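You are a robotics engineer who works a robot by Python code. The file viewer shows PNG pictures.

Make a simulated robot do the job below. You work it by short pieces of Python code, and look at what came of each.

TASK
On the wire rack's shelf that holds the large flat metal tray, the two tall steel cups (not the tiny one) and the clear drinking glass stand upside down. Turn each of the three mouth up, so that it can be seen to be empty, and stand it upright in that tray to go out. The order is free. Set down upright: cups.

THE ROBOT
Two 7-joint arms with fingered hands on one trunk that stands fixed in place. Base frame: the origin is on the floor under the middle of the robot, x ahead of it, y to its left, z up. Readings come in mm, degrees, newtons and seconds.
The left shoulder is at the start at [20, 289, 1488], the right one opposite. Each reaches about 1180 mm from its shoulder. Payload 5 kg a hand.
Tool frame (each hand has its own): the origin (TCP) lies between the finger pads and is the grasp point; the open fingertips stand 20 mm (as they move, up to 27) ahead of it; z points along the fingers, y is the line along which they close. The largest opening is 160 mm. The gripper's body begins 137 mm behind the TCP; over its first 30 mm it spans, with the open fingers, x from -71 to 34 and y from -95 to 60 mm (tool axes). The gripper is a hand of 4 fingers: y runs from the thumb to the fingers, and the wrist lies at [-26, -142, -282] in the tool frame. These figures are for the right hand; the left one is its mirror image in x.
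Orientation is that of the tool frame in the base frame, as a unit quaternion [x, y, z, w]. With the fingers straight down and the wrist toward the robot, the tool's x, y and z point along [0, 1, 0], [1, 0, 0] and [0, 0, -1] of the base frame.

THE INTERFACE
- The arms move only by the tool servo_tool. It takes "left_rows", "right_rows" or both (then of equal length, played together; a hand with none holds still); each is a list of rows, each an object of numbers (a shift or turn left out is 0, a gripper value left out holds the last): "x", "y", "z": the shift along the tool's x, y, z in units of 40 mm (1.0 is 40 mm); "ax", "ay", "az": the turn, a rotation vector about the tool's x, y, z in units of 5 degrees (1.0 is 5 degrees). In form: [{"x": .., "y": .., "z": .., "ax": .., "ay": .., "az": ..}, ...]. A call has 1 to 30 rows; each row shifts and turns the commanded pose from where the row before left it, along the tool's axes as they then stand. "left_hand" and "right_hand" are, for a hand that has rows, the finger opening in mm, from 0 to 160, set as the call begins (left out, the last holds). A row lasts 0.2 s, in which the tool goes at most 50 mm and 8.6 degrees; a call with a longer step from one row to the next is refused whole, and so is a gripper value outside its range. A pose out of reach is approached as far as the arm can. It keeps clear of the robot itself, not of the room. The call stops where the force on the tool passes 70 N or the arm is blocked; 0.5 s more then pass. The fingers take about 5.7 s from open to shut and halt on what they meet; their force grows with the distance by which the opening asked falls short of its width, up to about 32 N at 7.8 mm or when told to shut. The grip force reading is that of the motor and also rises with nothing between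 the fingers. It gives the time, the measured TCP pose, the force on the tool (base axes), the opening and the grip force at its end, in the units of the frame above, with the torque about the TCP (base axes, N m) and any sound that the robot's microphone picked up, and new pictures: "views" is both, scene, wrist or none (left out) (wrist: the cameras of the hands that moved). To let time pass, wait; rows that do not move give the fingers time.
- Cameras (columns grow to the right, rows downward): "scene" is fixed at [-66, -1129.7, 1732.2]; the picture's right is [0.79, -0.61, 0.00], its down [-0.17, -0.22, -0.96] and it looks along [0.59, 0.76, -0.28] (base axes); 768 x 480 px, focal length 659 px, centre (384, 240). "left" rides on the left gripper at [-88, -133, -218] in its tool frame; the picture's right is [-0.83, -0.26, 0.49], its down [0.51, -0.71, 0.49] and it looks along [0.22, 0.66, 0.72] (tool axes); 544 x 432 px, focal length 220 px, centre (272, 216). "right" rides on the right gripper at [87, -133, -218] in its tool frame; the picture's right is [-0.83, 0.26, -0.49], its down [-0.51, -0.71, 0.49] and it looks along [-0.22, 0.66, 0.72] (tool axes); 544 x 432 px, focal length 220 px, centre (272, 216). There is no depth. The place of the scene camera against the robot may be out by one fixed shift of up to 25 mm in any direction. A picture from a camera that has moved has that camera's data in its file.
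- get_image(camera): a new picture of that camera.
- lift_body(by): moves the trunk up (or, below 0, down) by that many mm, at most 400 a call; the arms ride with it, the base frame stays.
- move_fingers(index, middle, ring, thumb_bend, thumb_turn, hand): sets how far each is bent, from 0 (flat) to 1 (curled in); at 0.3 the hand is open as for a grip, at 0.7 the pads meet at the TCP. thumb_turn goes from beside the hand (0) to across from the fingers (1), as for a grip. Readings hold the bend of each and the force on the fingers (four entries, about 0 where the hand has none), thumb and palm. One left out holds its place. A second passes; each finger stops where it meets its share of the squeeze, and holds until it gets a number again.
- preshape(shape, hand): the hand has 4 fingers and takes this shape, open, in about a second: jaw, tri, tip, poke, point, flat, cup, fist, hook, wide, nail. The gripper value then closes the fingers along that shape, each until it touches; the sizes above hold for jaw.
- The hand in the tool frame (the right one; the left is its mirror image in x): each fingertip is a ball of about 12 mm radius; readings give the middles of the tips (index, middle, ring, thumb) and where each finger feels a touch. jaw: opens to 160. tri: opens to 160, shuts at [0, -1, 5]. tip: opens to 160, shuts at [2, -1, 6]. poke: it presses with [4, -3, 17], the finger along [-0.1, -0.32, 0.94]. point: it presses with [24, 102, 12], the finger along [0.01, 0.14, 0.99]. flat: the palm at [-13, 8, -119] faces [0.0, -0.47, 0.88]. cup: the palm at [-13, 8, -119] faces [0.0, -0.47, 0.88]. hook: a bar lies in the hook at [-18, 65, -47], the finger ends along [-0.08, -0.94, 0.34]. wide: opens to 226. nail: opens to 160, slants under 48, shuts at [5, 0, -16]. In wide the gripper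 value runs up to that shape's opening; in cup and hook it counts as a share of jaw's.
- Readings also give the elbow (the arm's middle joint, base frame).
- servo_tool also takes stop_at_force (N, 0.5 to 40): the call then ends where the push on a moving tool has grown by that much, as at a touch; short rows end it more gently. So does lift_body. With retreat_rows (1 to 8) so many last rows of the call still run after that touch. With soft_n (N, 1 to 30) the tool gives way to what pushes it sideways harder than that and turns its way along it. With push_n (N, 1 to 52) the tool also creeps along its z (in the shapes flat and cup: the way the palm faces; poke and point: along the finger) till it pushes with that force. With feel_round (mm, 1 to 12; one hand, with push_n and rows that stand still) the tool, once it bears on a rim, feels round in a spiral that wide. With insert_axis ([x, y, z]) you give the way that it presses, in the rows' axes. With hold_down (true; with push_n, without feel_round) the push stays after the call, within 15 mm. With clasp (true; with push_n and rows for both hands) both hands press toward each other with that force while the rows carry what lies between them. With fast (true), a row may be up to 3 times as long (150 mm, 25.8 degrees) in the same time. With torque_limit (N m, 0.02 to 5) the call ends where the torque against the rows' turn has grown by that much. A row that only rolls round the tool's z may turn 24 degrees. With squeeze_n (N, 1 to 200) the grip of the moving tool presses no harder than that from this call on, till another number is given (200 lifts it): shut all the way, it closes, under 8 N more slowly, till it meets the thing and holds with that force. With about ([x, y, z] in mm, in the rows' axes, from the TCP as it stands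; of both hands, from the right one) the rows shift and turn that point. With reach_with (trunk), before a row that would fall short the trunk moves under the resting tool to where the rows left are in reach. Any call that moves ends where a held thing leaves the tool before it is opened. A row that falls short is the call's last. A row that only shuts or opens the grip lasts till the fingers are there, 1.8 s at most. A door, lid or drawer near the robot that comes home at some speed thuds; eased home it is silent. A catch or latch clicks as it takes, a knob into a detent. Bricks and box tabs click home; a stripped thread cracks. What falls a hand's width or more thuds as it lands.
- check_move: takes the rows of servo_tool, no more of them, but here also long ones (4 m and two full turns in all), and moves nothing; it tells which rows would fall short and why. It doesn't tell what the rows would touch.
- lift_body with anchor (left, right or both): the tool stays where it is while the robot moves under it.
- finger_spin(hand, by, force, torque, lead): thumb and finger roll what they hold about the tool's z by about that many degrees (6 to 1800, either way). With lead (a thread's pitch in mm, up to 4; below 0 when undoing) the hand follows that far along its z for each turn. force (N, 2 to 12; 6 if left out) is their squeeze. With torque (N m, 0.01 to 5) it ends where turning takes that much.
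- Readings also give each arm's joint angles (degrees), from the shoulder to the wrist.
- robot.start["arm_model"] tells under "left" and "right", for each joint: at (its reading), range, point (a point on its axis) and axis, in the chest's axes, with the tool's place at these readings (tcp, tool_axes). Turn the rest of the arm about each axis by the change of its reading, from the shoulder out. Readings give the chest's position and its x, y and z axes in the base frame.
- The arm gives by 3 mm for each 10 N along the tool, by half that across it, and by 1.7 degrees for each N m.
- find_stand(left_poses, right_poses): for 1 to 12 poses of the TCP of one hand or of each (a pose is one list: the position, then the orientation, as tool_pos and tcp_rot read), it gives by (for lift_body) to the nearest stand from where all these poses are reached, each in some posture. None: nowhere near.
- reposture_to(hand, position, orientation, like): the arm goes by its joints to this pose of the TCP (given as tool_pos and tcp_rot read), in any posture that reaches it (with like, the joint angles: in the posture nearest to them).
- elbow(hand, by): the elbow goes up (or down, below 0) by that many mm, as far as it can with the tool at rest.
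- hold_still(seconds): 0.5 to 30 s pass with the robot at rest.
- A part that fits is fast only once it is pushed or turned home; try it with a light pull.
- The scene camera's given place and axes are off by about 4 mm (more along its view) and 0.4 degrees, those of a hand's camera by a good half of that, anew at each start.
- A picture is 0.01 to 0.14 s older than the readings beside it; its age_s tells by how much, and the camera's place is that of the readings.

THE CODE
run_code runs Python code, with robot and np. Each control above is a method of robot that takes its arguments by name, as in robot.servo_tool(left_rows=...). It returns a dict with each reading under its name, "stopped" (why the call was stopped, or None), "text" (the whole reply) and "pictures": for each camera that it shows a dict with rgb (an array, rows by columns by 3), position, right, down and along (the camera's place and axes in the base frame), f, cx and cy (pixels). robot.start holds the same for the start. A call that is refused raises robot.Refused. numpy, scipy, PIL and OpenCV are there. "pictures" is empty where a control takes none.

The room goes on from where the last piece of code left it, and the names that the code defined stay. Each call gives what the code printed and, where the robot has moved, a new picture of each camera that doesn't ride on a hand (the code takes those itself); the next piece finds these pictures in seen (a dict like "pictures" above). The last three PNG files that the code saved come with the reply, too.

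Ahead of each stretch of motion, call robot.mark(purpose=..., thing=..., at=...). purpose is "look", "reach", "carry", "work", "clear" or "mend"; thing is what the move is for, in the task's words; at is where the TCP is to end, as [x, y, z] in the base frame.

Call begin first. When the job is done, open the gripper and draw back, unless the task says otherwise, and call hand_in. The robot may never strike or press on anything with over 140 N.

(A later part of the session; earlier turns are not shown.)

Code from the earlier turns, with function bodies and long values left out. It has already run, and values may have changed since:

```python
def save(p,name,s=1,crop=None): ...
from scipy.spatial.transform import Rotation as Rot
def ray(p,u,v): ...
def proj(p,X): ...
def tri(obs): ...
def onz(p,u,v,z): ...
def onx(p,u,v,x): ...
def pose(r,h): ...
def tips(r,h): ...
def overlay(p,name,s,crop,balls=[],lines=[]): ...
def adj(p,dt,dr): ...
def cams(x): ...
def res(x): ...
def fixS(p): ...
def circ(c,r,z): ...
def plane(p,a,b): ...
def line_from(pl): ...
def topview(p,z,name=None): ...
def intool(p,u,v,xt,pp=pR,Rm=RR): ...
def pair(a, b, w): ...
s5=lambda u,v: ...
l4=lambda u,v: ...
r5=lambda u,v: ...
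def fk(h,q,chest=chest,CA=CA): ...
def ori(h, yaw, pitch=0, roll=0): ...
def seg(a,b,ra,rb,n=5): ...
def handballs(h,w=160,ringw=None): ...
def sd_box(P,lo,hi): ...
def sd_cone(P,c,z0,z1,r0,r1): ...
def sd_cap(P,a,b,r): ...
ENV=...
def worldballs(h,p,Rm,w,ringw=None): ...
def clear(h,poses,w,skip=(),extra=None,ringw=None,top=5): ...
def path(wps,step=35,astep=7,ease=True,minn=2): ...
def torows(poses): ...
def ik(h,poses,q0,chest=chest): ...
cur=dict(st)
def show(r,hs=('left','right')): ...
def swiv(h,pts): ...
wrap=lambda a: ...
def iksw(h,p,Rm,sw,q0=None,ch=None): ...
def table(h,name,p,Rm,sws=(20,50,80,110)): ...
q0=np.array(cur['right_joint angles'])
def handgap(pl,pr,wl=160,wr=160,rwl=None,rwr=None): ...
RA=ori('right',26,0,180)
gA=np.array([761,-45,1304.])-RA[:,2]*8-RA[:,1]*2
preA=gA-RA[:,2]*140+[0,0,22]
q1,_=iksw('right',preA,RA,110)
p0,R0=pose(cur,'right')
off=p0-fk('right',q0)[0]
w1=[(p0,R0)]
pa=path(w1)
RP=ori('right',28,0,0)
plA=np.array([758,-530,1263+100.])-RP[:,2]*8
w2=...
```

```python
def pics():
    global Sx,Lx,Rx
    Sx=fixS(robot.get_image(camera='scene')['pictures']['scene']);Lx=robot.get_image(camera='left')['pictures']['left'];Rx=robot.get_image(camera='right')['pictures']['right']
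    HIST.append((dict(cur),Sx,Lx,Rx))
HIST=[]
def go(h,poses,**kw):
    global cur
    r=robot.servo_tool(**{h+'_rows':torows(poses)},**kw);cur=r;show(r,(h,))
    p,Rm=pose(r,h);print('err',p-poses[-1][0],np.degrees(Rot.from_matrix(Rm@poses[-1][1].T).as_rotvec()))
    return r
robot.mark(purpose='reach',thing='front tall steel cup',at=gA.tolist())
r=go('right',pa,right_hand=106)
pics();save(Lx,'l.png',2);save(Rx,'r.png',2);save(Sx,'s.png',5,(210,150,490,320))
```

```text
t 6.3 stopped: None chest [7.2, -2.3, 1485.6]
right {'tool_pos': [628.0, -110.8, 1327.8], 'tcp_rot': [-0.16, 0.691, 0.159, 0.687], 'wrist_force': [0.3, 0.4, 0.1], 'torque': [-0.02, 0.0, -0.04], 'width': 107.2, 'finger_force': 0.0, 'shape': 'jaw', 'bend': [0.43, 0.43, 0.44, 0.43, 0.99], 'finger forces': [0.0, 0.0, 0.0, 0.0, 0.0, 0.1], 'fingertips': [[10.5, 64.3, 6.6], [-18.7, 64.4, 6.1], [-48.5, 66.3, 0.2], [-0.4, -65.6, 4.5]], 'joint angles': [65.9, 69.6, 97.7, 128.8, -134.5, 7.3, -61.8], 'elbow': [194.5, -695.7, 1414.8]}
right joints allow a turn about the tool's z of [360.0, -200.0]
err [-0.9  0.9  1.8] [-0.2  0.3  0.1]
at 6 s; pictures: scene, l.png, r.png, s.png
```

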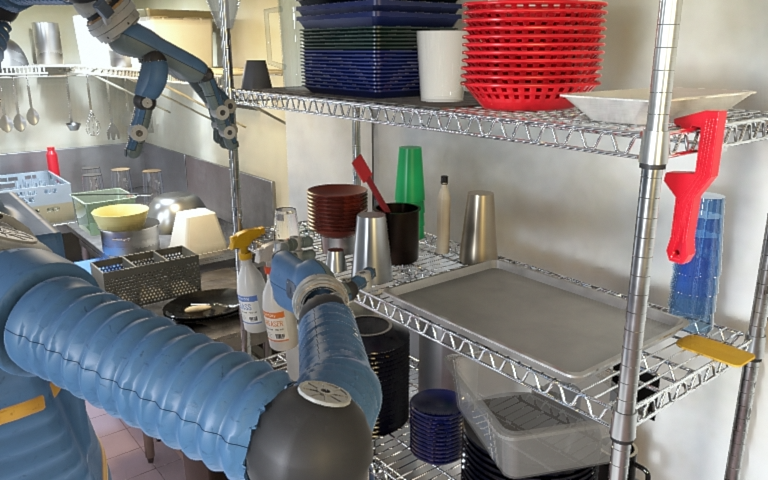

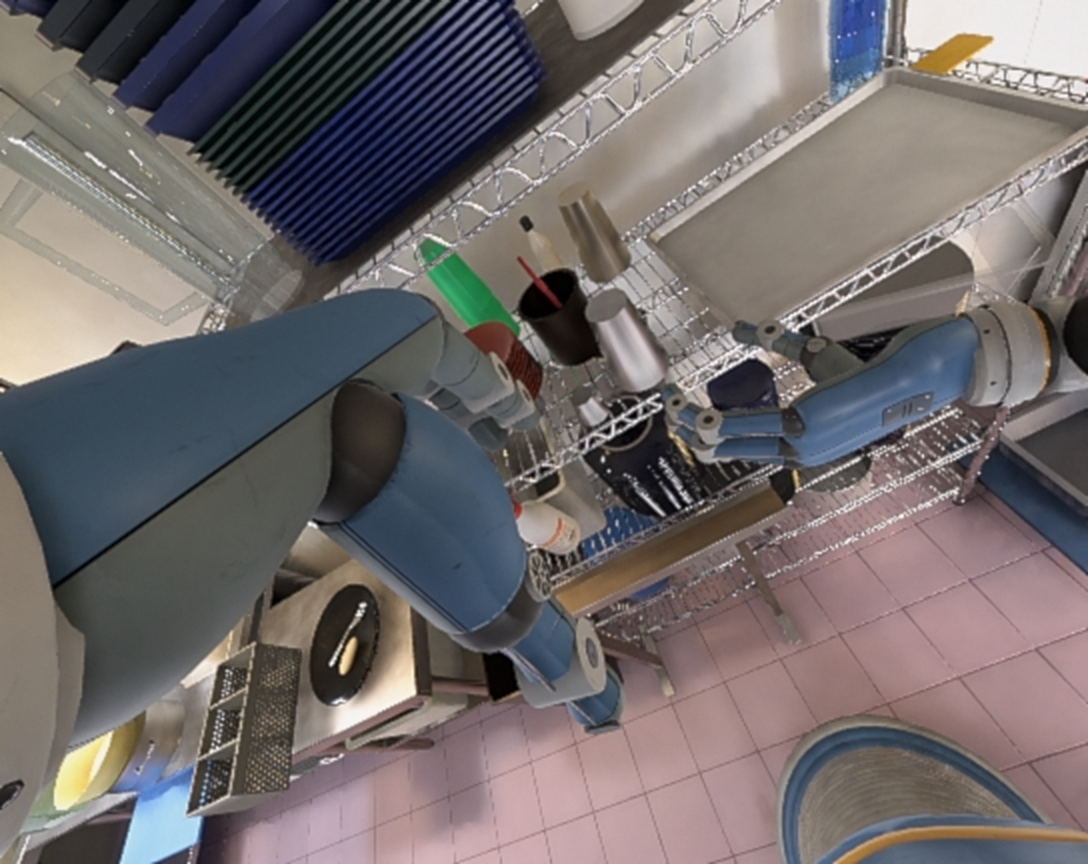

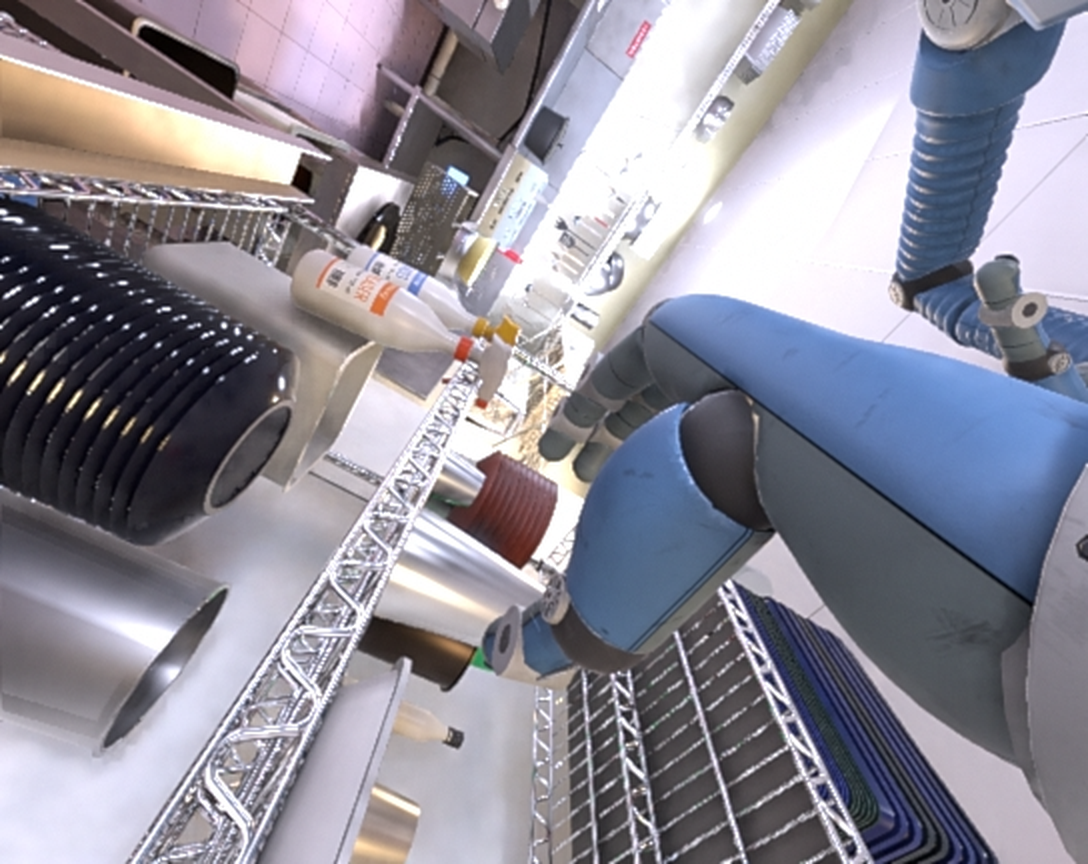

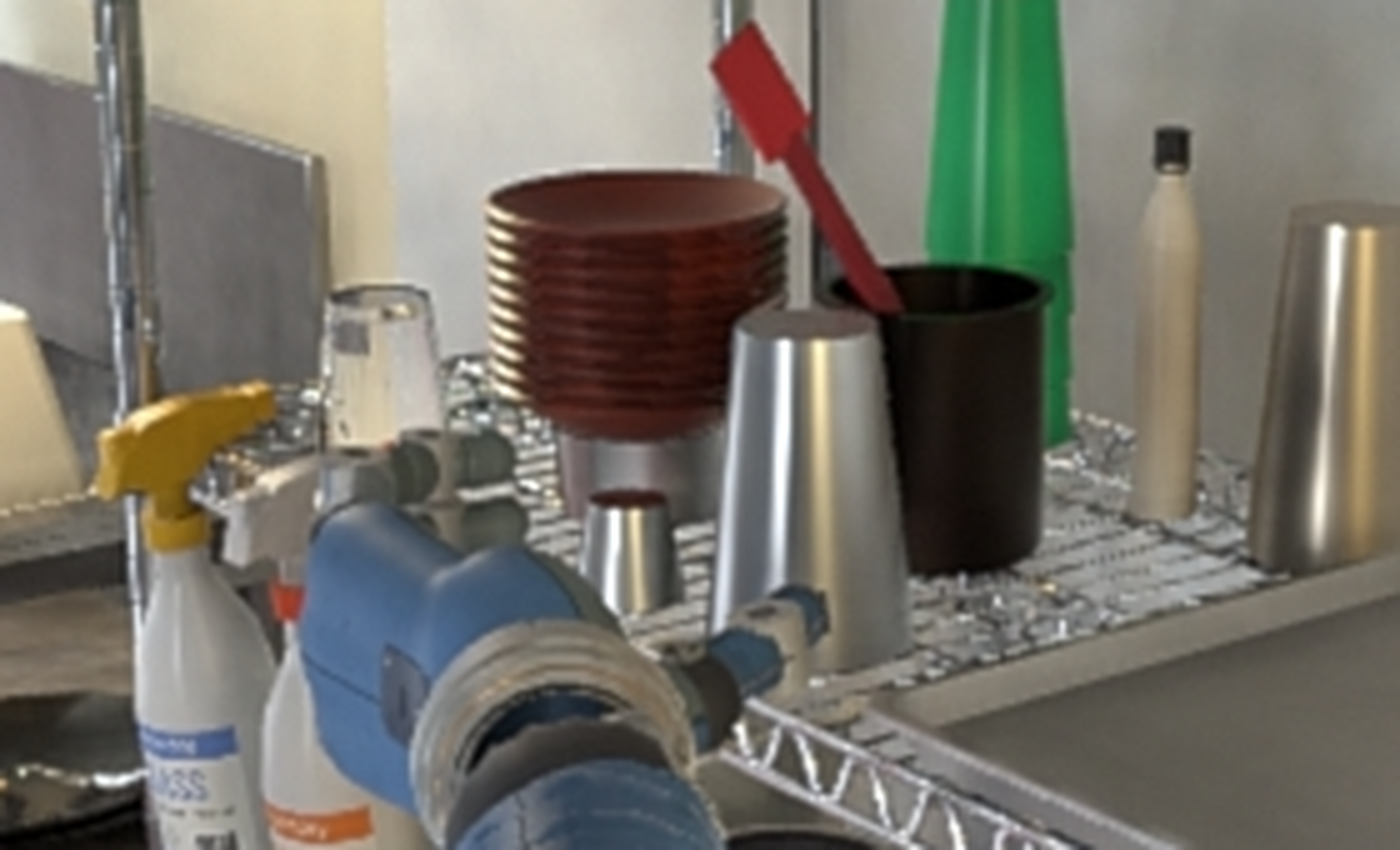

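```python
import inspect
def handballs(h,w=160,ringw=None):
    out=[];names=[]
    def add(n,l): out.extend(l);names.extend([n]*len(l))
    for n,m,p,d,t in [('idx',(20,45,-105),(15.5,72,-59),(13.5,85,-20),(11,92,6)),('mid',(-19,50,-110),(-19,88,-65),(-19,94,-22),(-19,92,6)),('ring',(-56,45,-120),(-53,90,-72),(-50.5,97,-28),(-48,93,0))]:
        ww=ringw if (n=='ring' and ringw is not None) else w
        c=(160-ww)/2
        p=np.array(p)+[0,-.3*c,.15*c];d=np.array(d)+[0,-.7*c,.1*c];t=np.array(t)+[0,-c,0]
        add(n,seg(m,p,15,15,4)+seg(p,d,15,14,4)[1:]+seg(d,t,14,13,3)[1:])
    c=(160-w)/2
    add('thumb',seg((8,-45,-150),(0,-65+.3*c,-80),26,19,5)+seg((0,-65+.3*c,-80),(0,-82+.7*c,-29),19,16,4)[1:]+seg((0,-82+.7*c,-29),(0,-93+c,4),16,14,3)[1:])
    for xx in [-51,-16,19]: add('palm',seg((xx,-70,-185),(xx,40,-120),20,18,7))
    ax=np.array([0,.6,.8]);e2=np.array([0,.8,-.6])
    for s in [55,75,95]:
        add('flange',[(*(np.array([-26,-142,-282])+ax*s+42*(np.cos(a)*np.array([1,0,0])+np.sin(a)*e2)),14) for a in np.linspace(0,2*np.pi,17)[:-1]])
    add('wrist',[(-26,-142,-282,60)])
    add('cam',seg((30,-100,-225),(92,-143,-229),10,12,4)+[(92,-143,-229,26)])
    out=np.array(out,float)
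    if h=='left': out[:,0]*=-1
    return out,names
def envlines():
    l=[]
    for k,(f,*a) in ENV.items():
        if f is sd_cone and k[:3]!='spb': l+=[circ(a[0],a[3],a[1]),circ(a[0],a[4],a[2])]
    def rect(x0,x1,y0,y1,z):
        c=np.array([[x0,y0,z],[x1,y0,z],[x1,y1,z],[x0,y1,z],[x0,y0,z]],float);return np.concatenate([np.linspace(c[i],c[i+1],20) for i in range(4)])
    return l+[rect(691,1020,-626,-174,1286),rect(696,1102,-715,485,1261),rect(696,1102,-715,485,1606)]
def hb(h,r=None):
    r=r or cur
    Pw,rr,n=worldballs(h,*pose(r,h),r[h+'_width']);return list(zip(Pw,rr))
overlay(Rx,'r.png',5,(130,150,420,432),[],envlines())
overlay(Lx,'l.png',5,(260,20,544,250),hb('right'),envlines())
overlay(Sx,'s.png',3,(210,80,768,440),[],envlines())
```

```text
at 6 s; pictures: r.png, l.png, s.png
```

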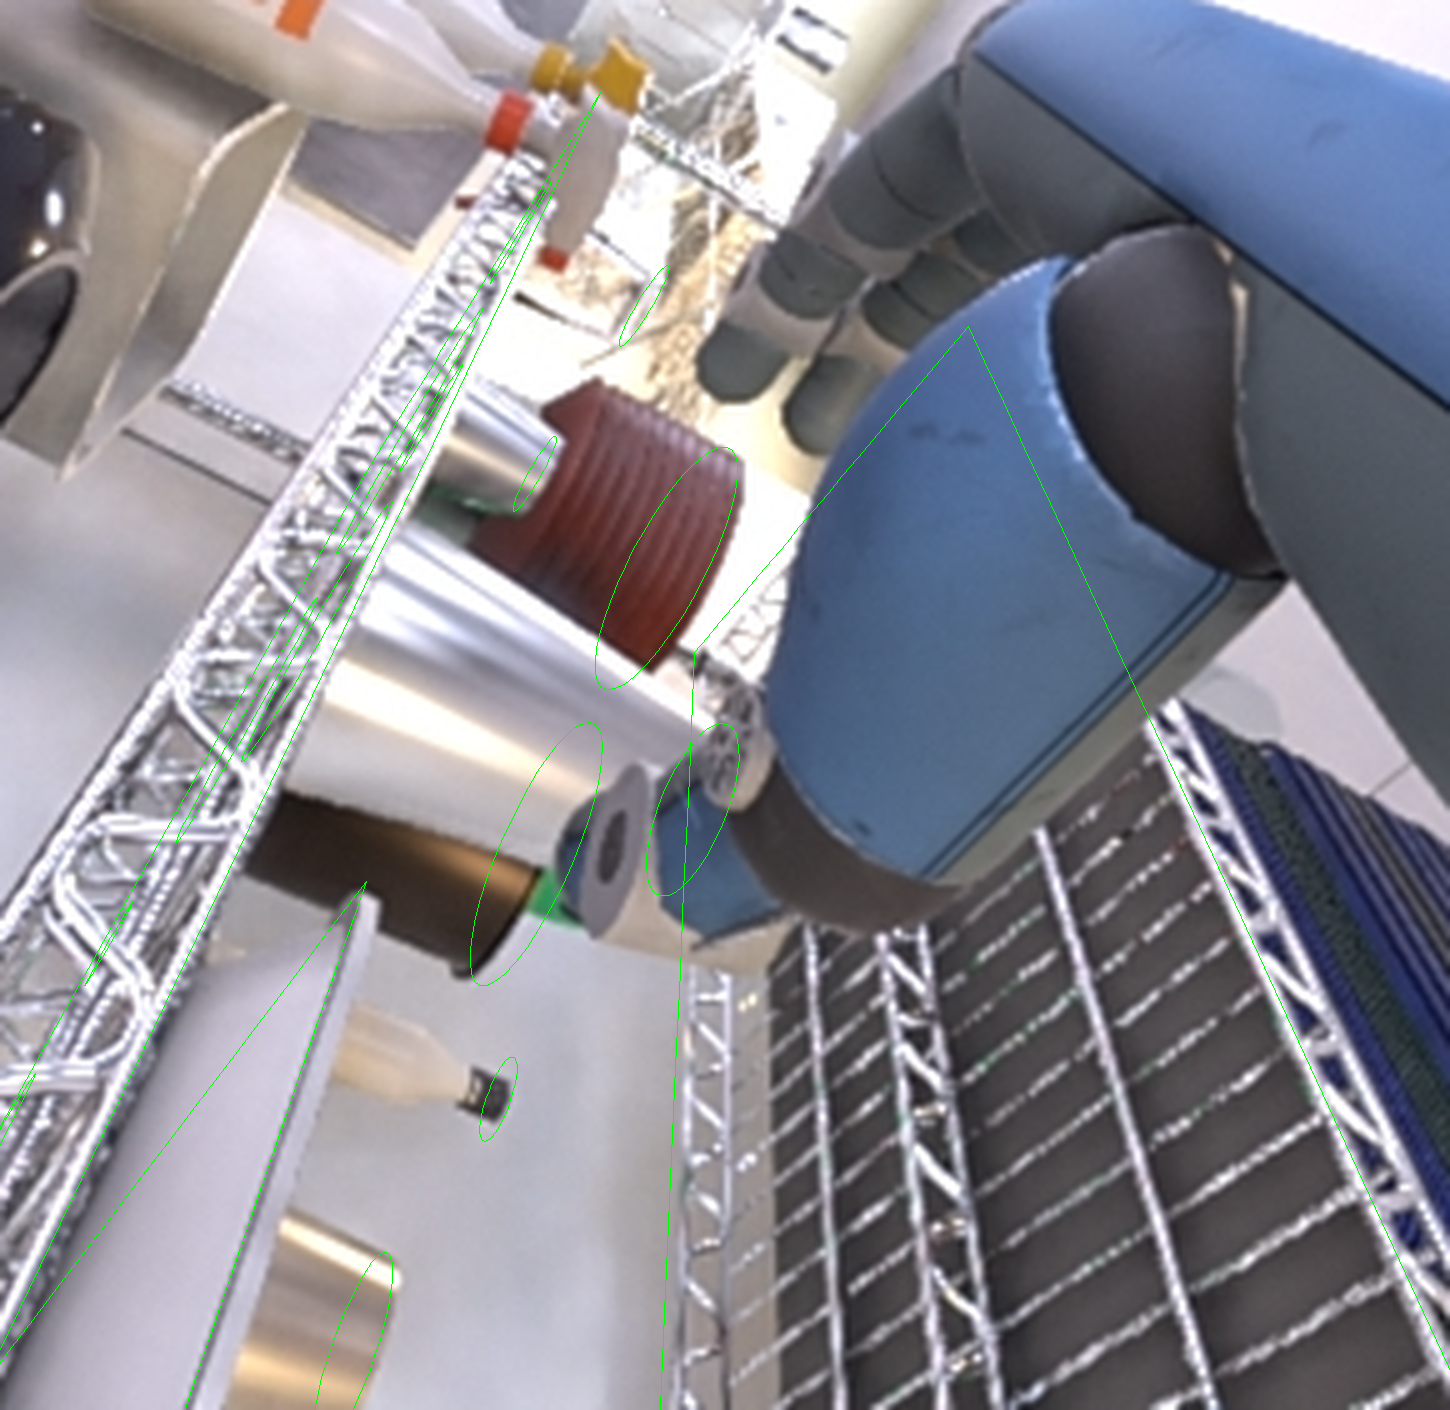

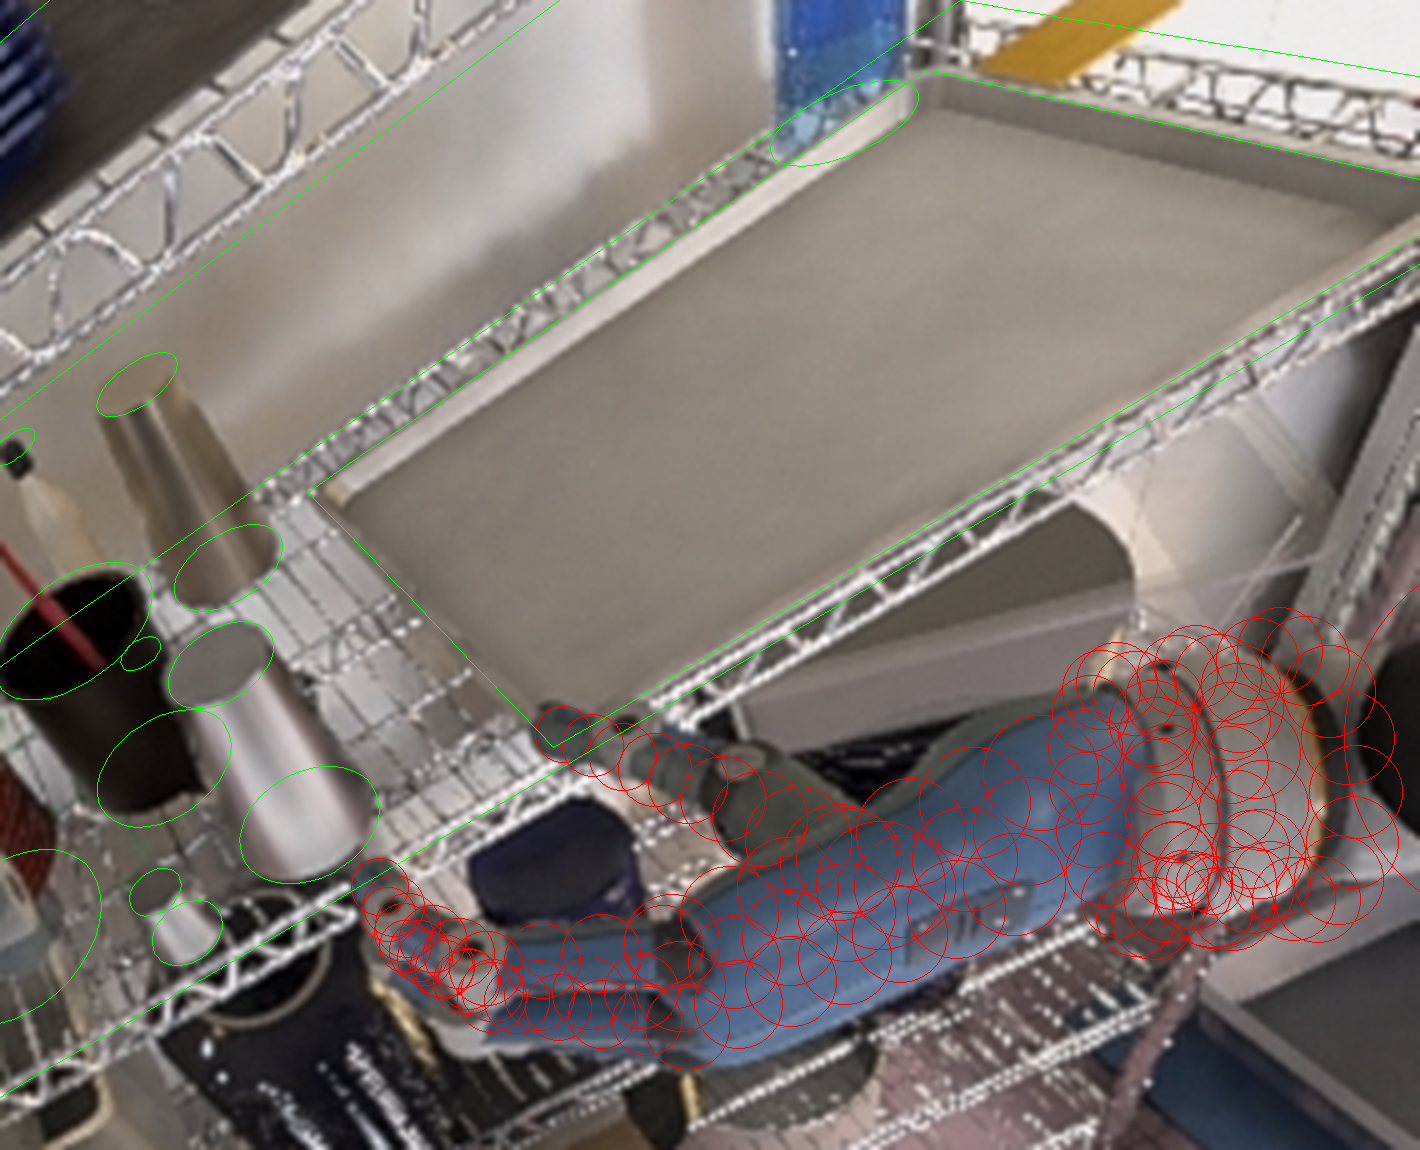

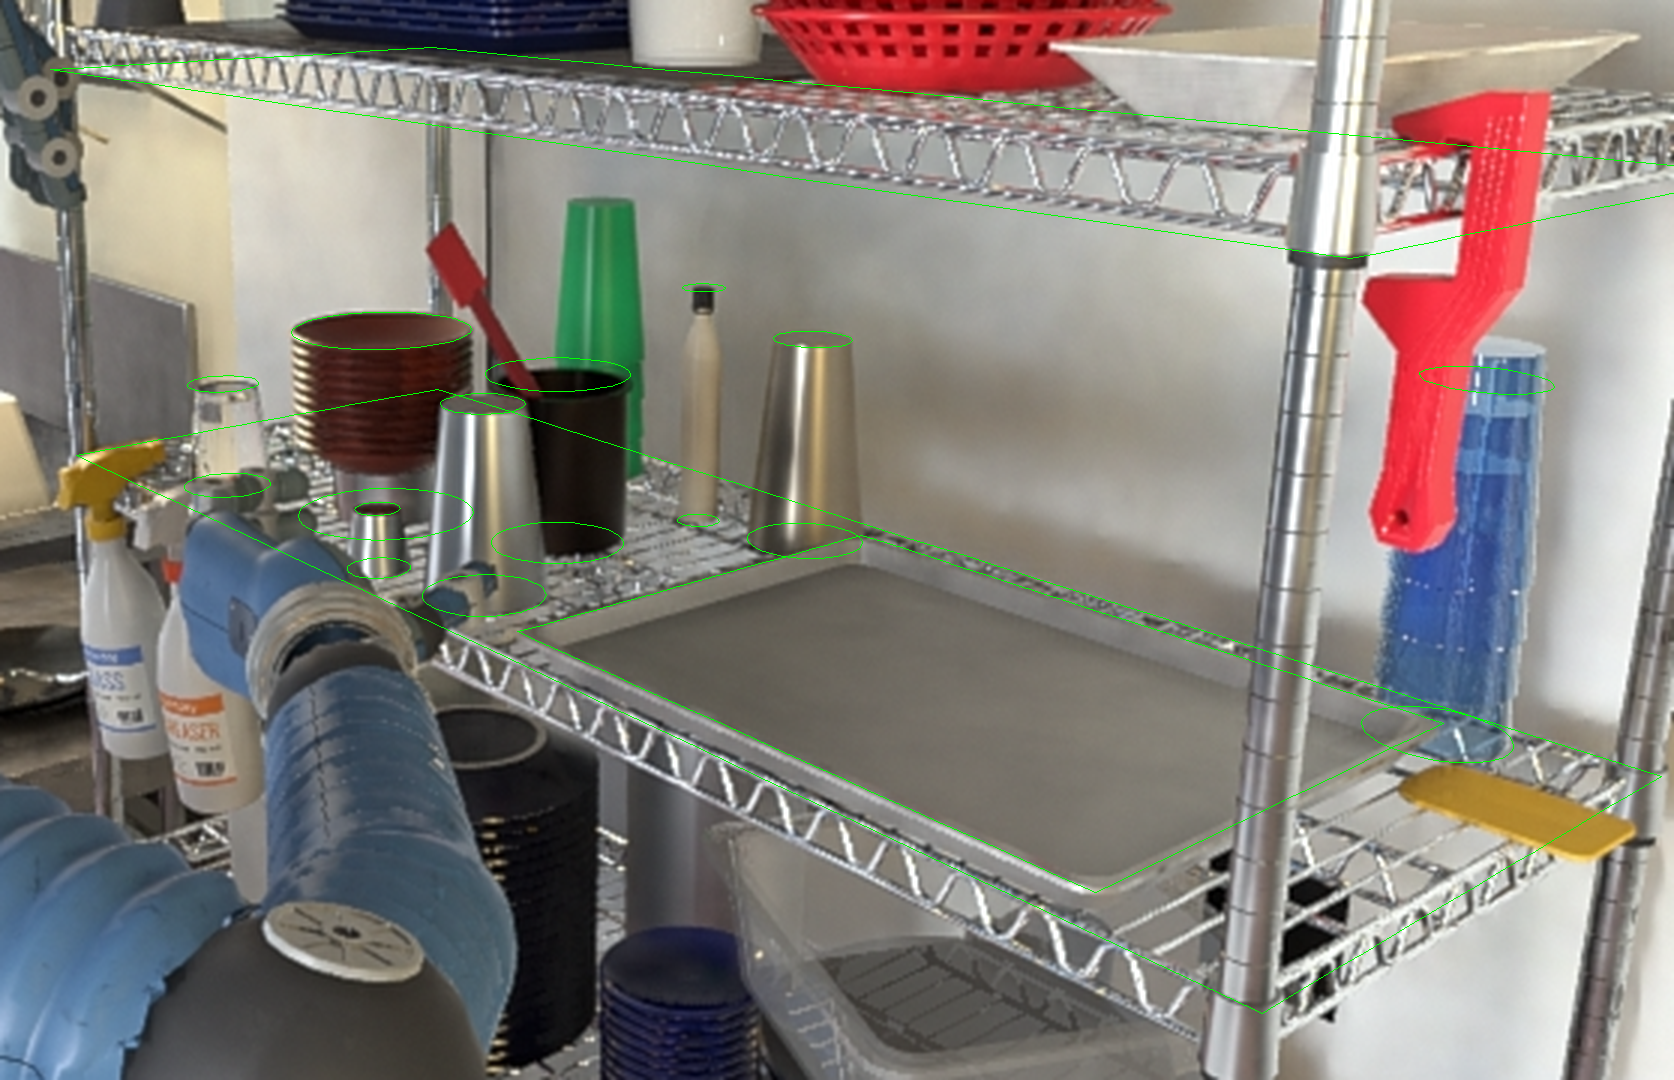

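```python
for k in ['rimF','rimB','rimL','rimR']:
    f,lo,hi=ENV[k];ENV[k]=(f,lo,(hi[0],hi[1],1290))
ENV['shelf']=(sd_box,(695,-720,1224),(1105,490,1262))
RA=ori('right',25,-3,180);gA=np.array([761,-45,1302.])-RA[:,2]*1-RA[:,1]*2
pa=path([pose(cur,'right'),(gA-RA[:,2]*55+[0,0,6],RA),(gA,RA,1.5)],step=25)
print(len(pa),clear('right',pa,107))
r=go('right',pa)
pics();save(Lx,'l.png',6,(250,90,450,240));save(Rx,'r.png',2);save(Sx,'s.png',5,(260,170,500,330))
```

```text
10 [(6.0, 'tiny', 'idx', 9), (8.2, 'shelf', 'idx', 9), (8.8, 'A', 'idx', 8), (10.8, 'rimL', 'thumb', 5), (11.7, 'rimF', 'thumb', 5)]
t 8.7 stopped: None chest [8.7, -0.8, 1487.1]
right {'tool_pos': [760.5, -47.3, 1304.1], 'tcp_rot': [-0.148, 0.669, 0.159, 0.711], 'wrist_force': [-0.4, 0.0, -0.6], 'torque': [-0.02, -0.03, 0.01], 'width': 107.2, 'finger_force': 0.0, 'shape': 'jaw', 'bend': [0.43, 0.43, 0.44, 0.43, 0.99], 'finger forces': [0.1, 0.0, 0.0, 0.0, 0.0, 0.0], 'fingertips': [[10.5, 64.3, 6.6], [-18.7, 64.4, 6.1], [-48.5, 66.3, 0.2], [-0.4, -65.6, 4.5]], 'joint angles': [66.8, 51.5, 97.0, 107.9, -138.6, 10.7, -61.0], 'elbow': [302.8, -620.0, 1373.5]}
right joints allow a turn about the tool's z of [360.0, -220.0]
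err [-0.4 -0.1  2.2] [ 0.3 -0.4  0.1]
at 9 s; pictures: scene, l.png, r.png, s.png
```

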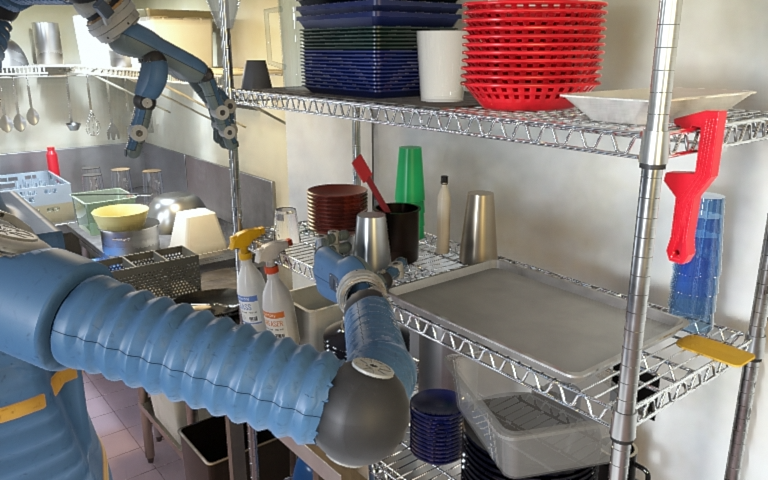

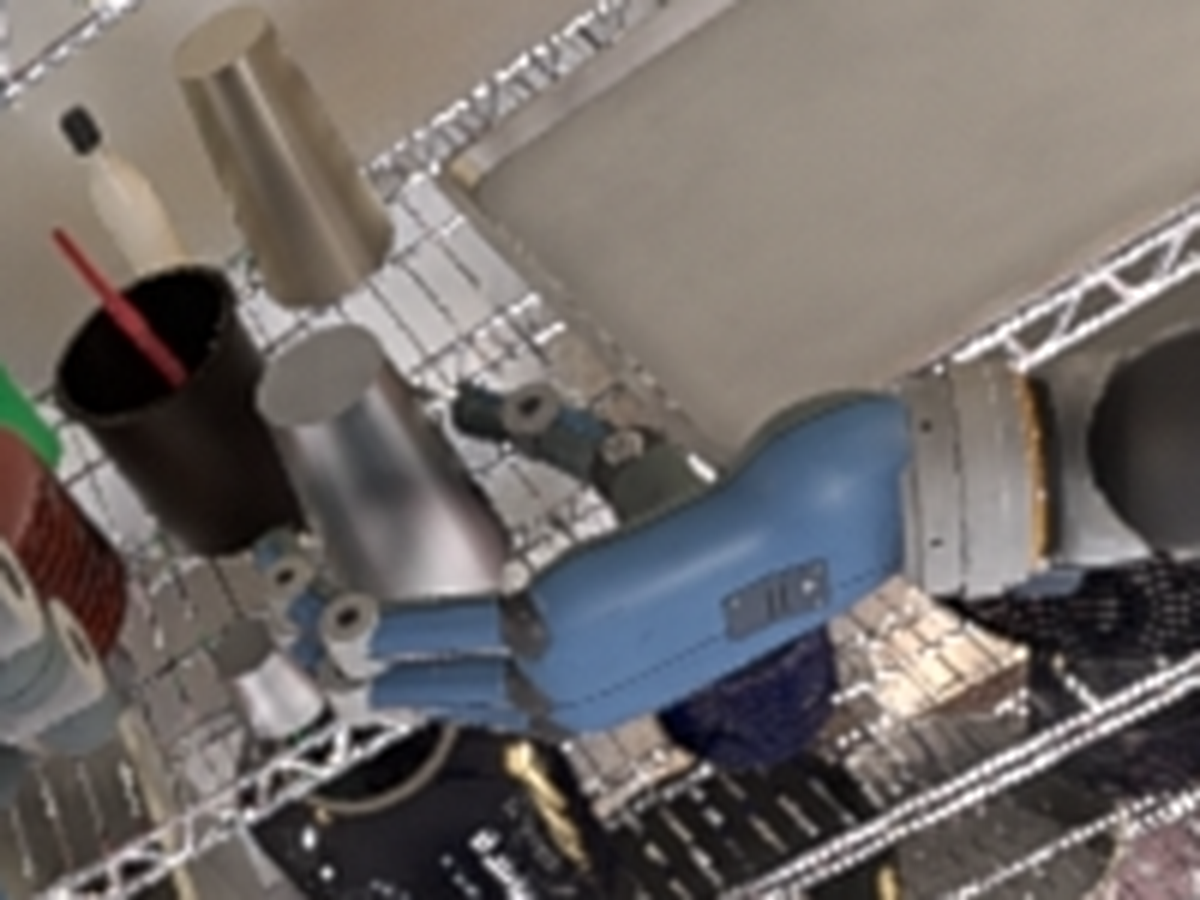

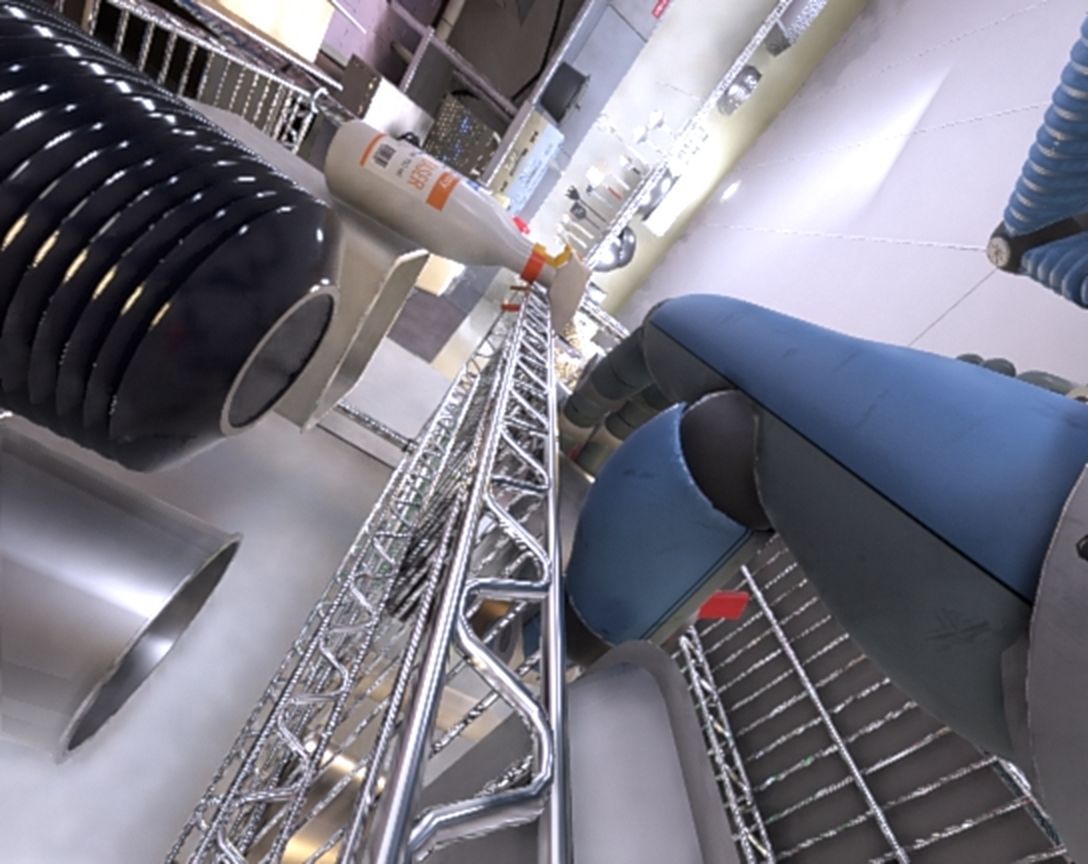

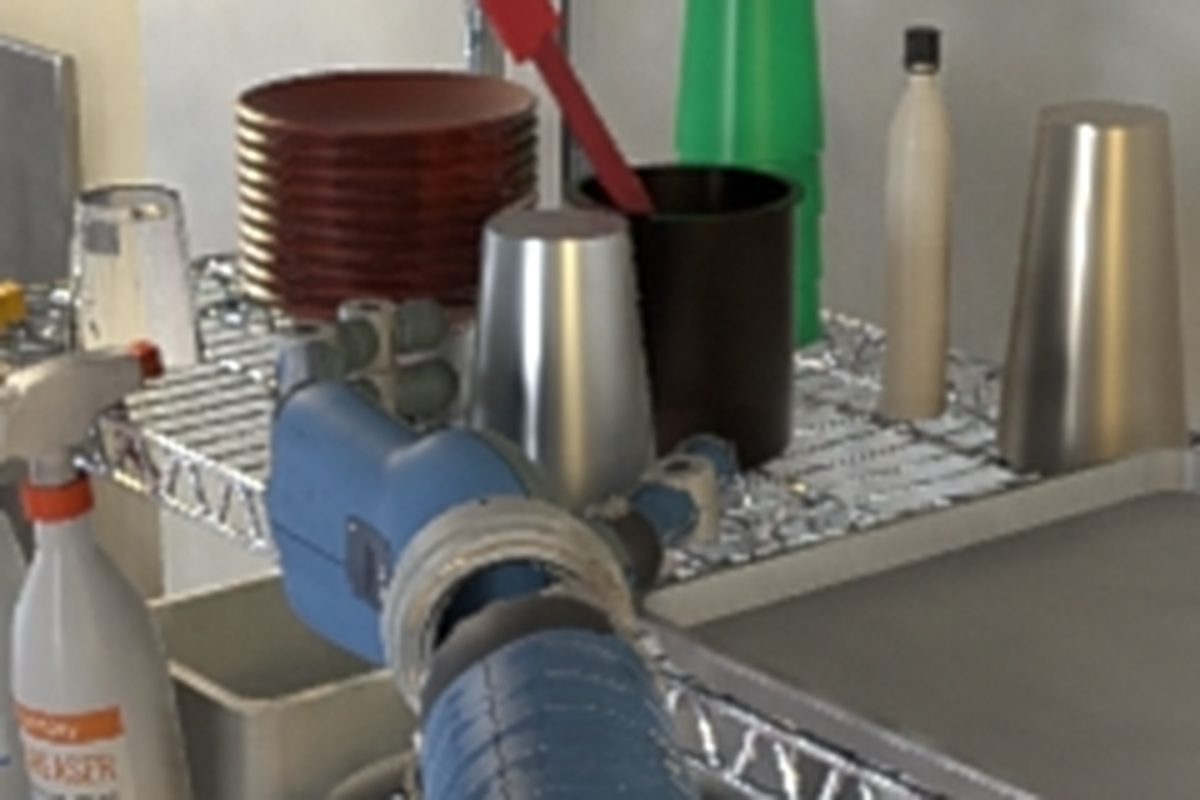

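```python
r=robot.servo_tool(right_rows=[{'x':1.5/40,'y':1.5/40}]+[{}]*7,right_hand=0,squeeze_n=22);cur=r;show(r,('right',))
pics();overlay(Lx,'l.png',6,(250,90,450,240),[],envlines());overlay(Sx,'s.png',5,(260,170,500,330),[],envlines())
```

```text
t 10.8 stopped: None chest [8.8, -0.9, 1487.1]
right {'tool_pos': [760.9, -45.8, 1302.1], 'tcp_rot': [-0.148, 0.67, 0.158, 0.71], 'wrist_force': [0.9, 0.5, 0.6], 'mean force': [0.14, 0.1, -0.07], 'torque': [-0.08, 0.02, -0.02], 'width': 69.0, 'finger_force': 21.9, 'shape': 'jaw', 'bend': [0.53, 0.54, 0.56, 0.53, 1.0], 'finger forces': [11.1, 5.4, 2.4, 0.0, 18.8, 0.1], 'fingertips': [[10.8, 46.1, 5.6], [-18.4, 44.3, 5.5], [-48.5, 40.7, 0.2], [-0.3, -51.4, 4.8]], 'touch': [[12.7, 37.1, 6.2], [-18.2, 33.9, 6.3], [-46.3, 31.5, 0.0], [0.9, -41.7, 4.8]], 'joint angles': [66.6, 51.3, 97.2, 107.9, -138.5, 10.6, -61.3], 'elbow': [306.0, -614.1, 1369.8]}
left_mean force [-0.11, -0.03, 0.05]
right_mean force [0.14, 0.1, -0.07]
right_touch [[12.7, 37.1, 6.2], [-18.2, 33.9, 6.3], [-46.3, 31.5, 0.0], [0.9, -41.7, 4.8]]
right joints allow a turn about the tool's z of [360.0, -220.0]
at 11 s; pictures: scene, l.png, s.png
```

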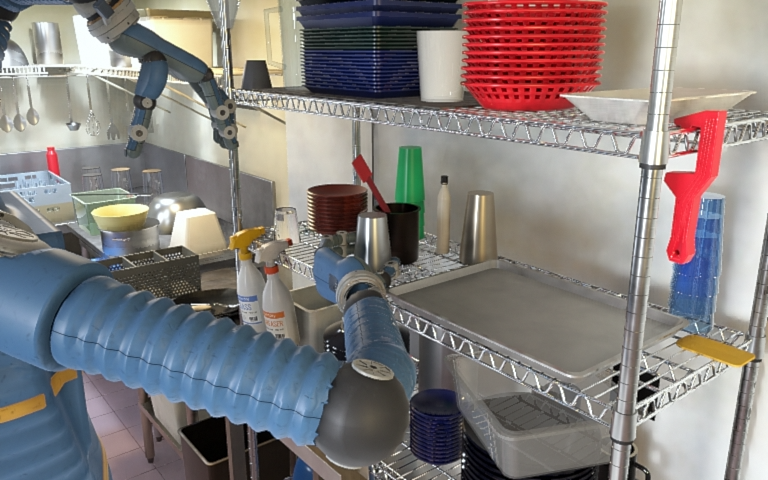

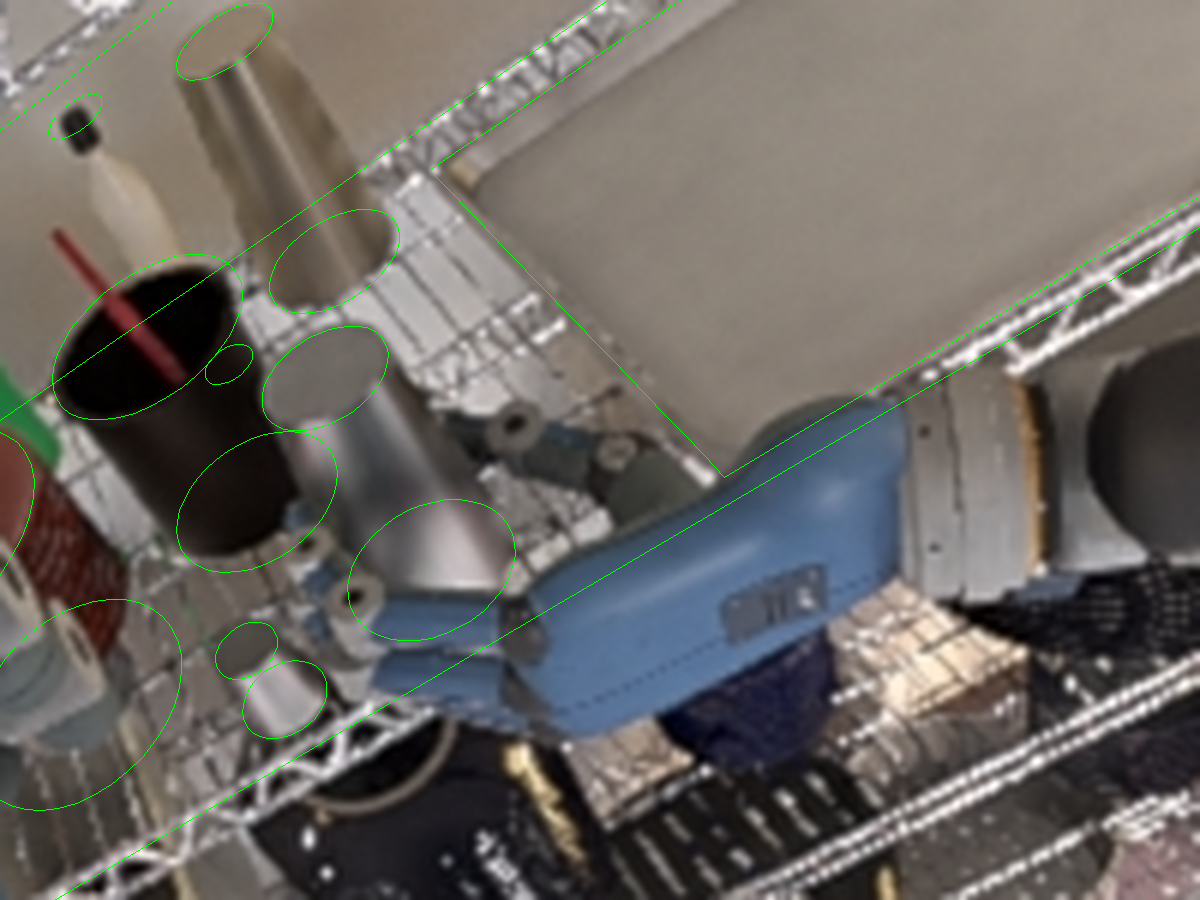

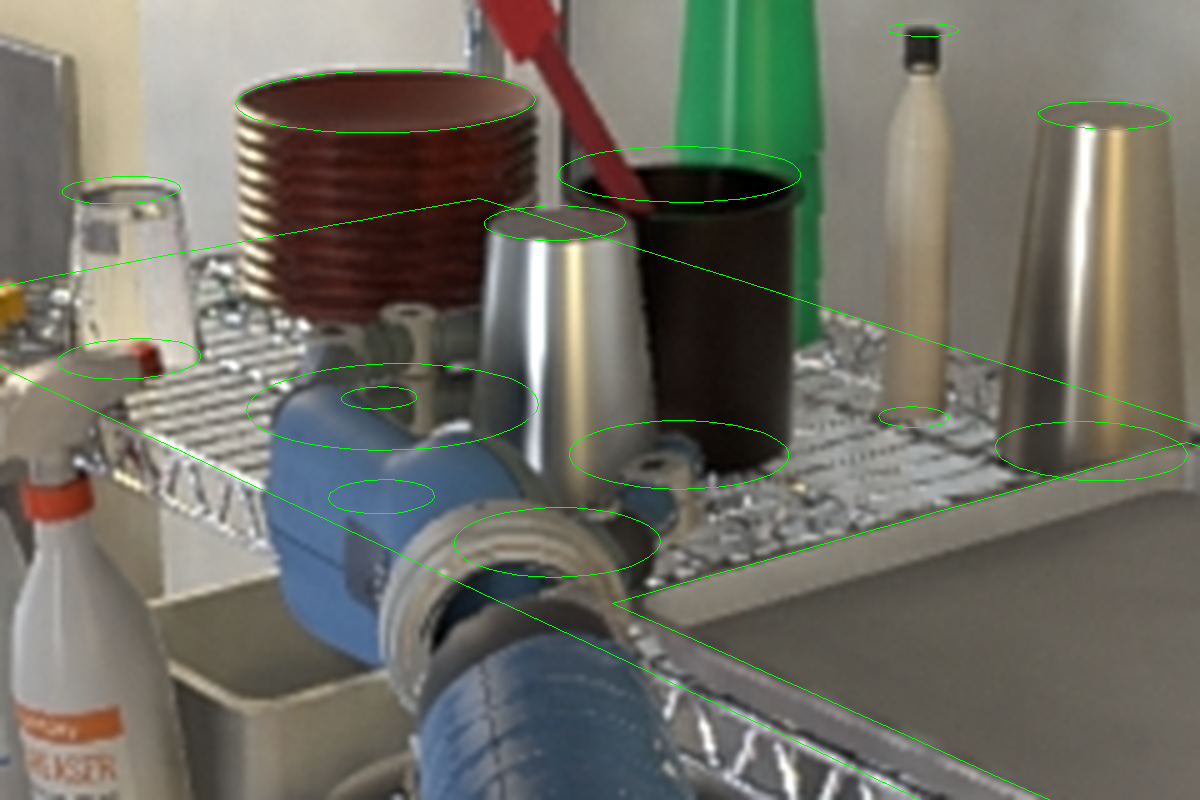

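```python
p,Rm=pose(cur,'right')
def heldmodel(p,Rm,base,mouth,rb,rm):
    b=Rm.T@(np.array(base,float)-p);m=Rm.T@(np.array(mouth,float)-p);return dict(b=b,m=m,rb=rb,rm=rm)
def ring3(c,u,r,n=40):
    u=u/np.linalg.norm(u);e1=np.cross(u,[.3,.5,.81]);e1/=np.linalg.norm(e1);e2=np.cross(u,e1);a=np.linspace(0,2*np.pi,n)
    return c+r*(np.outer(np.cos(a),e1)+np.outer(np.sin(a),e2))
def heldballs(H):
    u=H['m']-H['b'];return np.concatenate([np.c_[ring3(H['b']+u*t,u,H['rb']*(1-t)+H['rm']*t,17),np.zeros(17)] for t in np.linspace(0,1,6)])
def heldlines(H,p,Rm):
    b=p+Rm@H['b'];m=p+Rm@H['m'];return [ring3(b,m-b,H['rb']),ring3(m,m-b,H['rm'])]
def placepose(H,Rm,base):
    u=Rm@(H['m']-H['b']);u/=np.linalg.norm(u);a=np.cross(u,[0,0,1.]);ang=np.arctan2(np.linalg.norm(a),u[2])
    R2=Rot.from_rotvec(a/max(np.linalg.norm(a),1e-9)*ang).as_matrix()@Rm
    return np.array(base,float)-R2@H['b'],R2
HA=heldmodel(p,Rm,(762,-47,1403.5),(761.5,-46,1261),30,45)
plA,RP=placepose(HA,ori('right',24,3,0),(760,-528,1264))
print(plA,clear('right',[(plA,RP)],100,skip=('A',)))
w2=[(p,Rm),(p+[-3,-3,42],Rm,2),(np.array([735,-130,1385]),ori('right',24,6,155)),(np.array([725,-320,1415]),ori('right',22,20,90)),(plA+[-3,4,45],RP)]
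pa=path(w2,astep=7.6);print(len(pa),clear('right',pa[2:],75,skip=('A',),extra=heldballs(HA)))
print(min(handgap(pose(cur,'left'),x) for x in pa))
c=robot.check_move(right_rows=torows(pa));print(c['text'])
```

```text
[ 759.9 -528.9 1365.4] [(12.0, 'rimF', 'ring', 0), (12.0, 'rimR', 'ring', 0), (39.9, 'shelf', 'ring', 0), (44.6, 'postR', 'ring', 0), (197.5, 'upper', 'palm', 0)]
29 [(25.2, 'rimL', 'thumb', 0), (25.4, 'tiny', 'idx', 0), (25.9, 'rimF', 'thumb', 0), (26.9, 'shelf', 'held', 0), (38.5, 'pot', 'held', 0)]
(188.1, 'ring', 'idx')
every row is in reach
right fingertips at the last pose, as now bent (base frame): [[780.0, -564.0, 1422.0], [778.0, -563.0, 1392.0], [770.0, -563.0, 1363.0], [739.0, -475.0, 1410.0]]
at 11 s; pictures: scene
```

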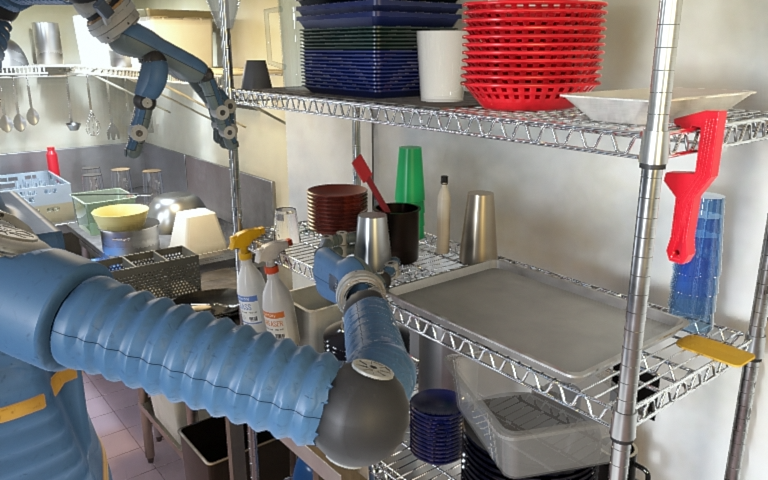

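```python
robot.mark(purpose='carry',thing='front tall steel cup',at=plA.tolist())
r=go('right',pa)
pics();hl=heldlines(HA,*pose(cur,'right'))
overlay(Lx,'l.png',5,(290,0,544,220),[],hl);overlay(Sx,'s.png',3,(260,130,700,430),[],hl);overlay(Rx,'r.png',2.5,None,[],hl)
```

```text
t 17.4 stopped: None chest [7.8, -3.8, 1486.3]
right {'tool_pos': [754.3, -525.8, 1411.1], 'tcp_rot': [0.712, 0.152, 0.671, -0.14], 'wrist_force': [0.5, 0.1, -1.5], 'torque': [0.03, -0.03, 0.01], 'width': 67.3, 'finger_force': 21.6, 'shape': 'jaw', 'bend': [0.53, 0.54, 0.56, 0.54, 1.0], 'finger forces': [12.2, 6.5, 4.0, 0.1, 22.2, 0.0], 'fingertips': [[10.1, 46.4, 6.0], [-18.4, 44.3, 5.5], [-48.5, 40.7, 0.2], [-0.8, -52.0, 5.5]], 'touch': [[11.3, 37.5, 6.2], [-18.1, 33.5, 5.6], [-47.1, 31.3, -0.3], [0.1, -41.2, 5.2]], 'joint angles': [50.9, 84.5, 119.2, 122.9, -10.4, 51.2, 3.8], 'elbow': [88.7, -728.3, 1452.9]}
right_touch [[11.3, 37.5, 6.2], [-18.1, 33.5, 5.6], [-47.1, 31.3, -0.3], [0.1, -41.2, 5.2]]
right joints allow a turn about the tool's z of [190.0, -150.0]
err [-2.6 -0.9  0.7] [ 0.   0.1 -0.1]
at 17 s; pictures: scene, l.png, s.png, r.png
```

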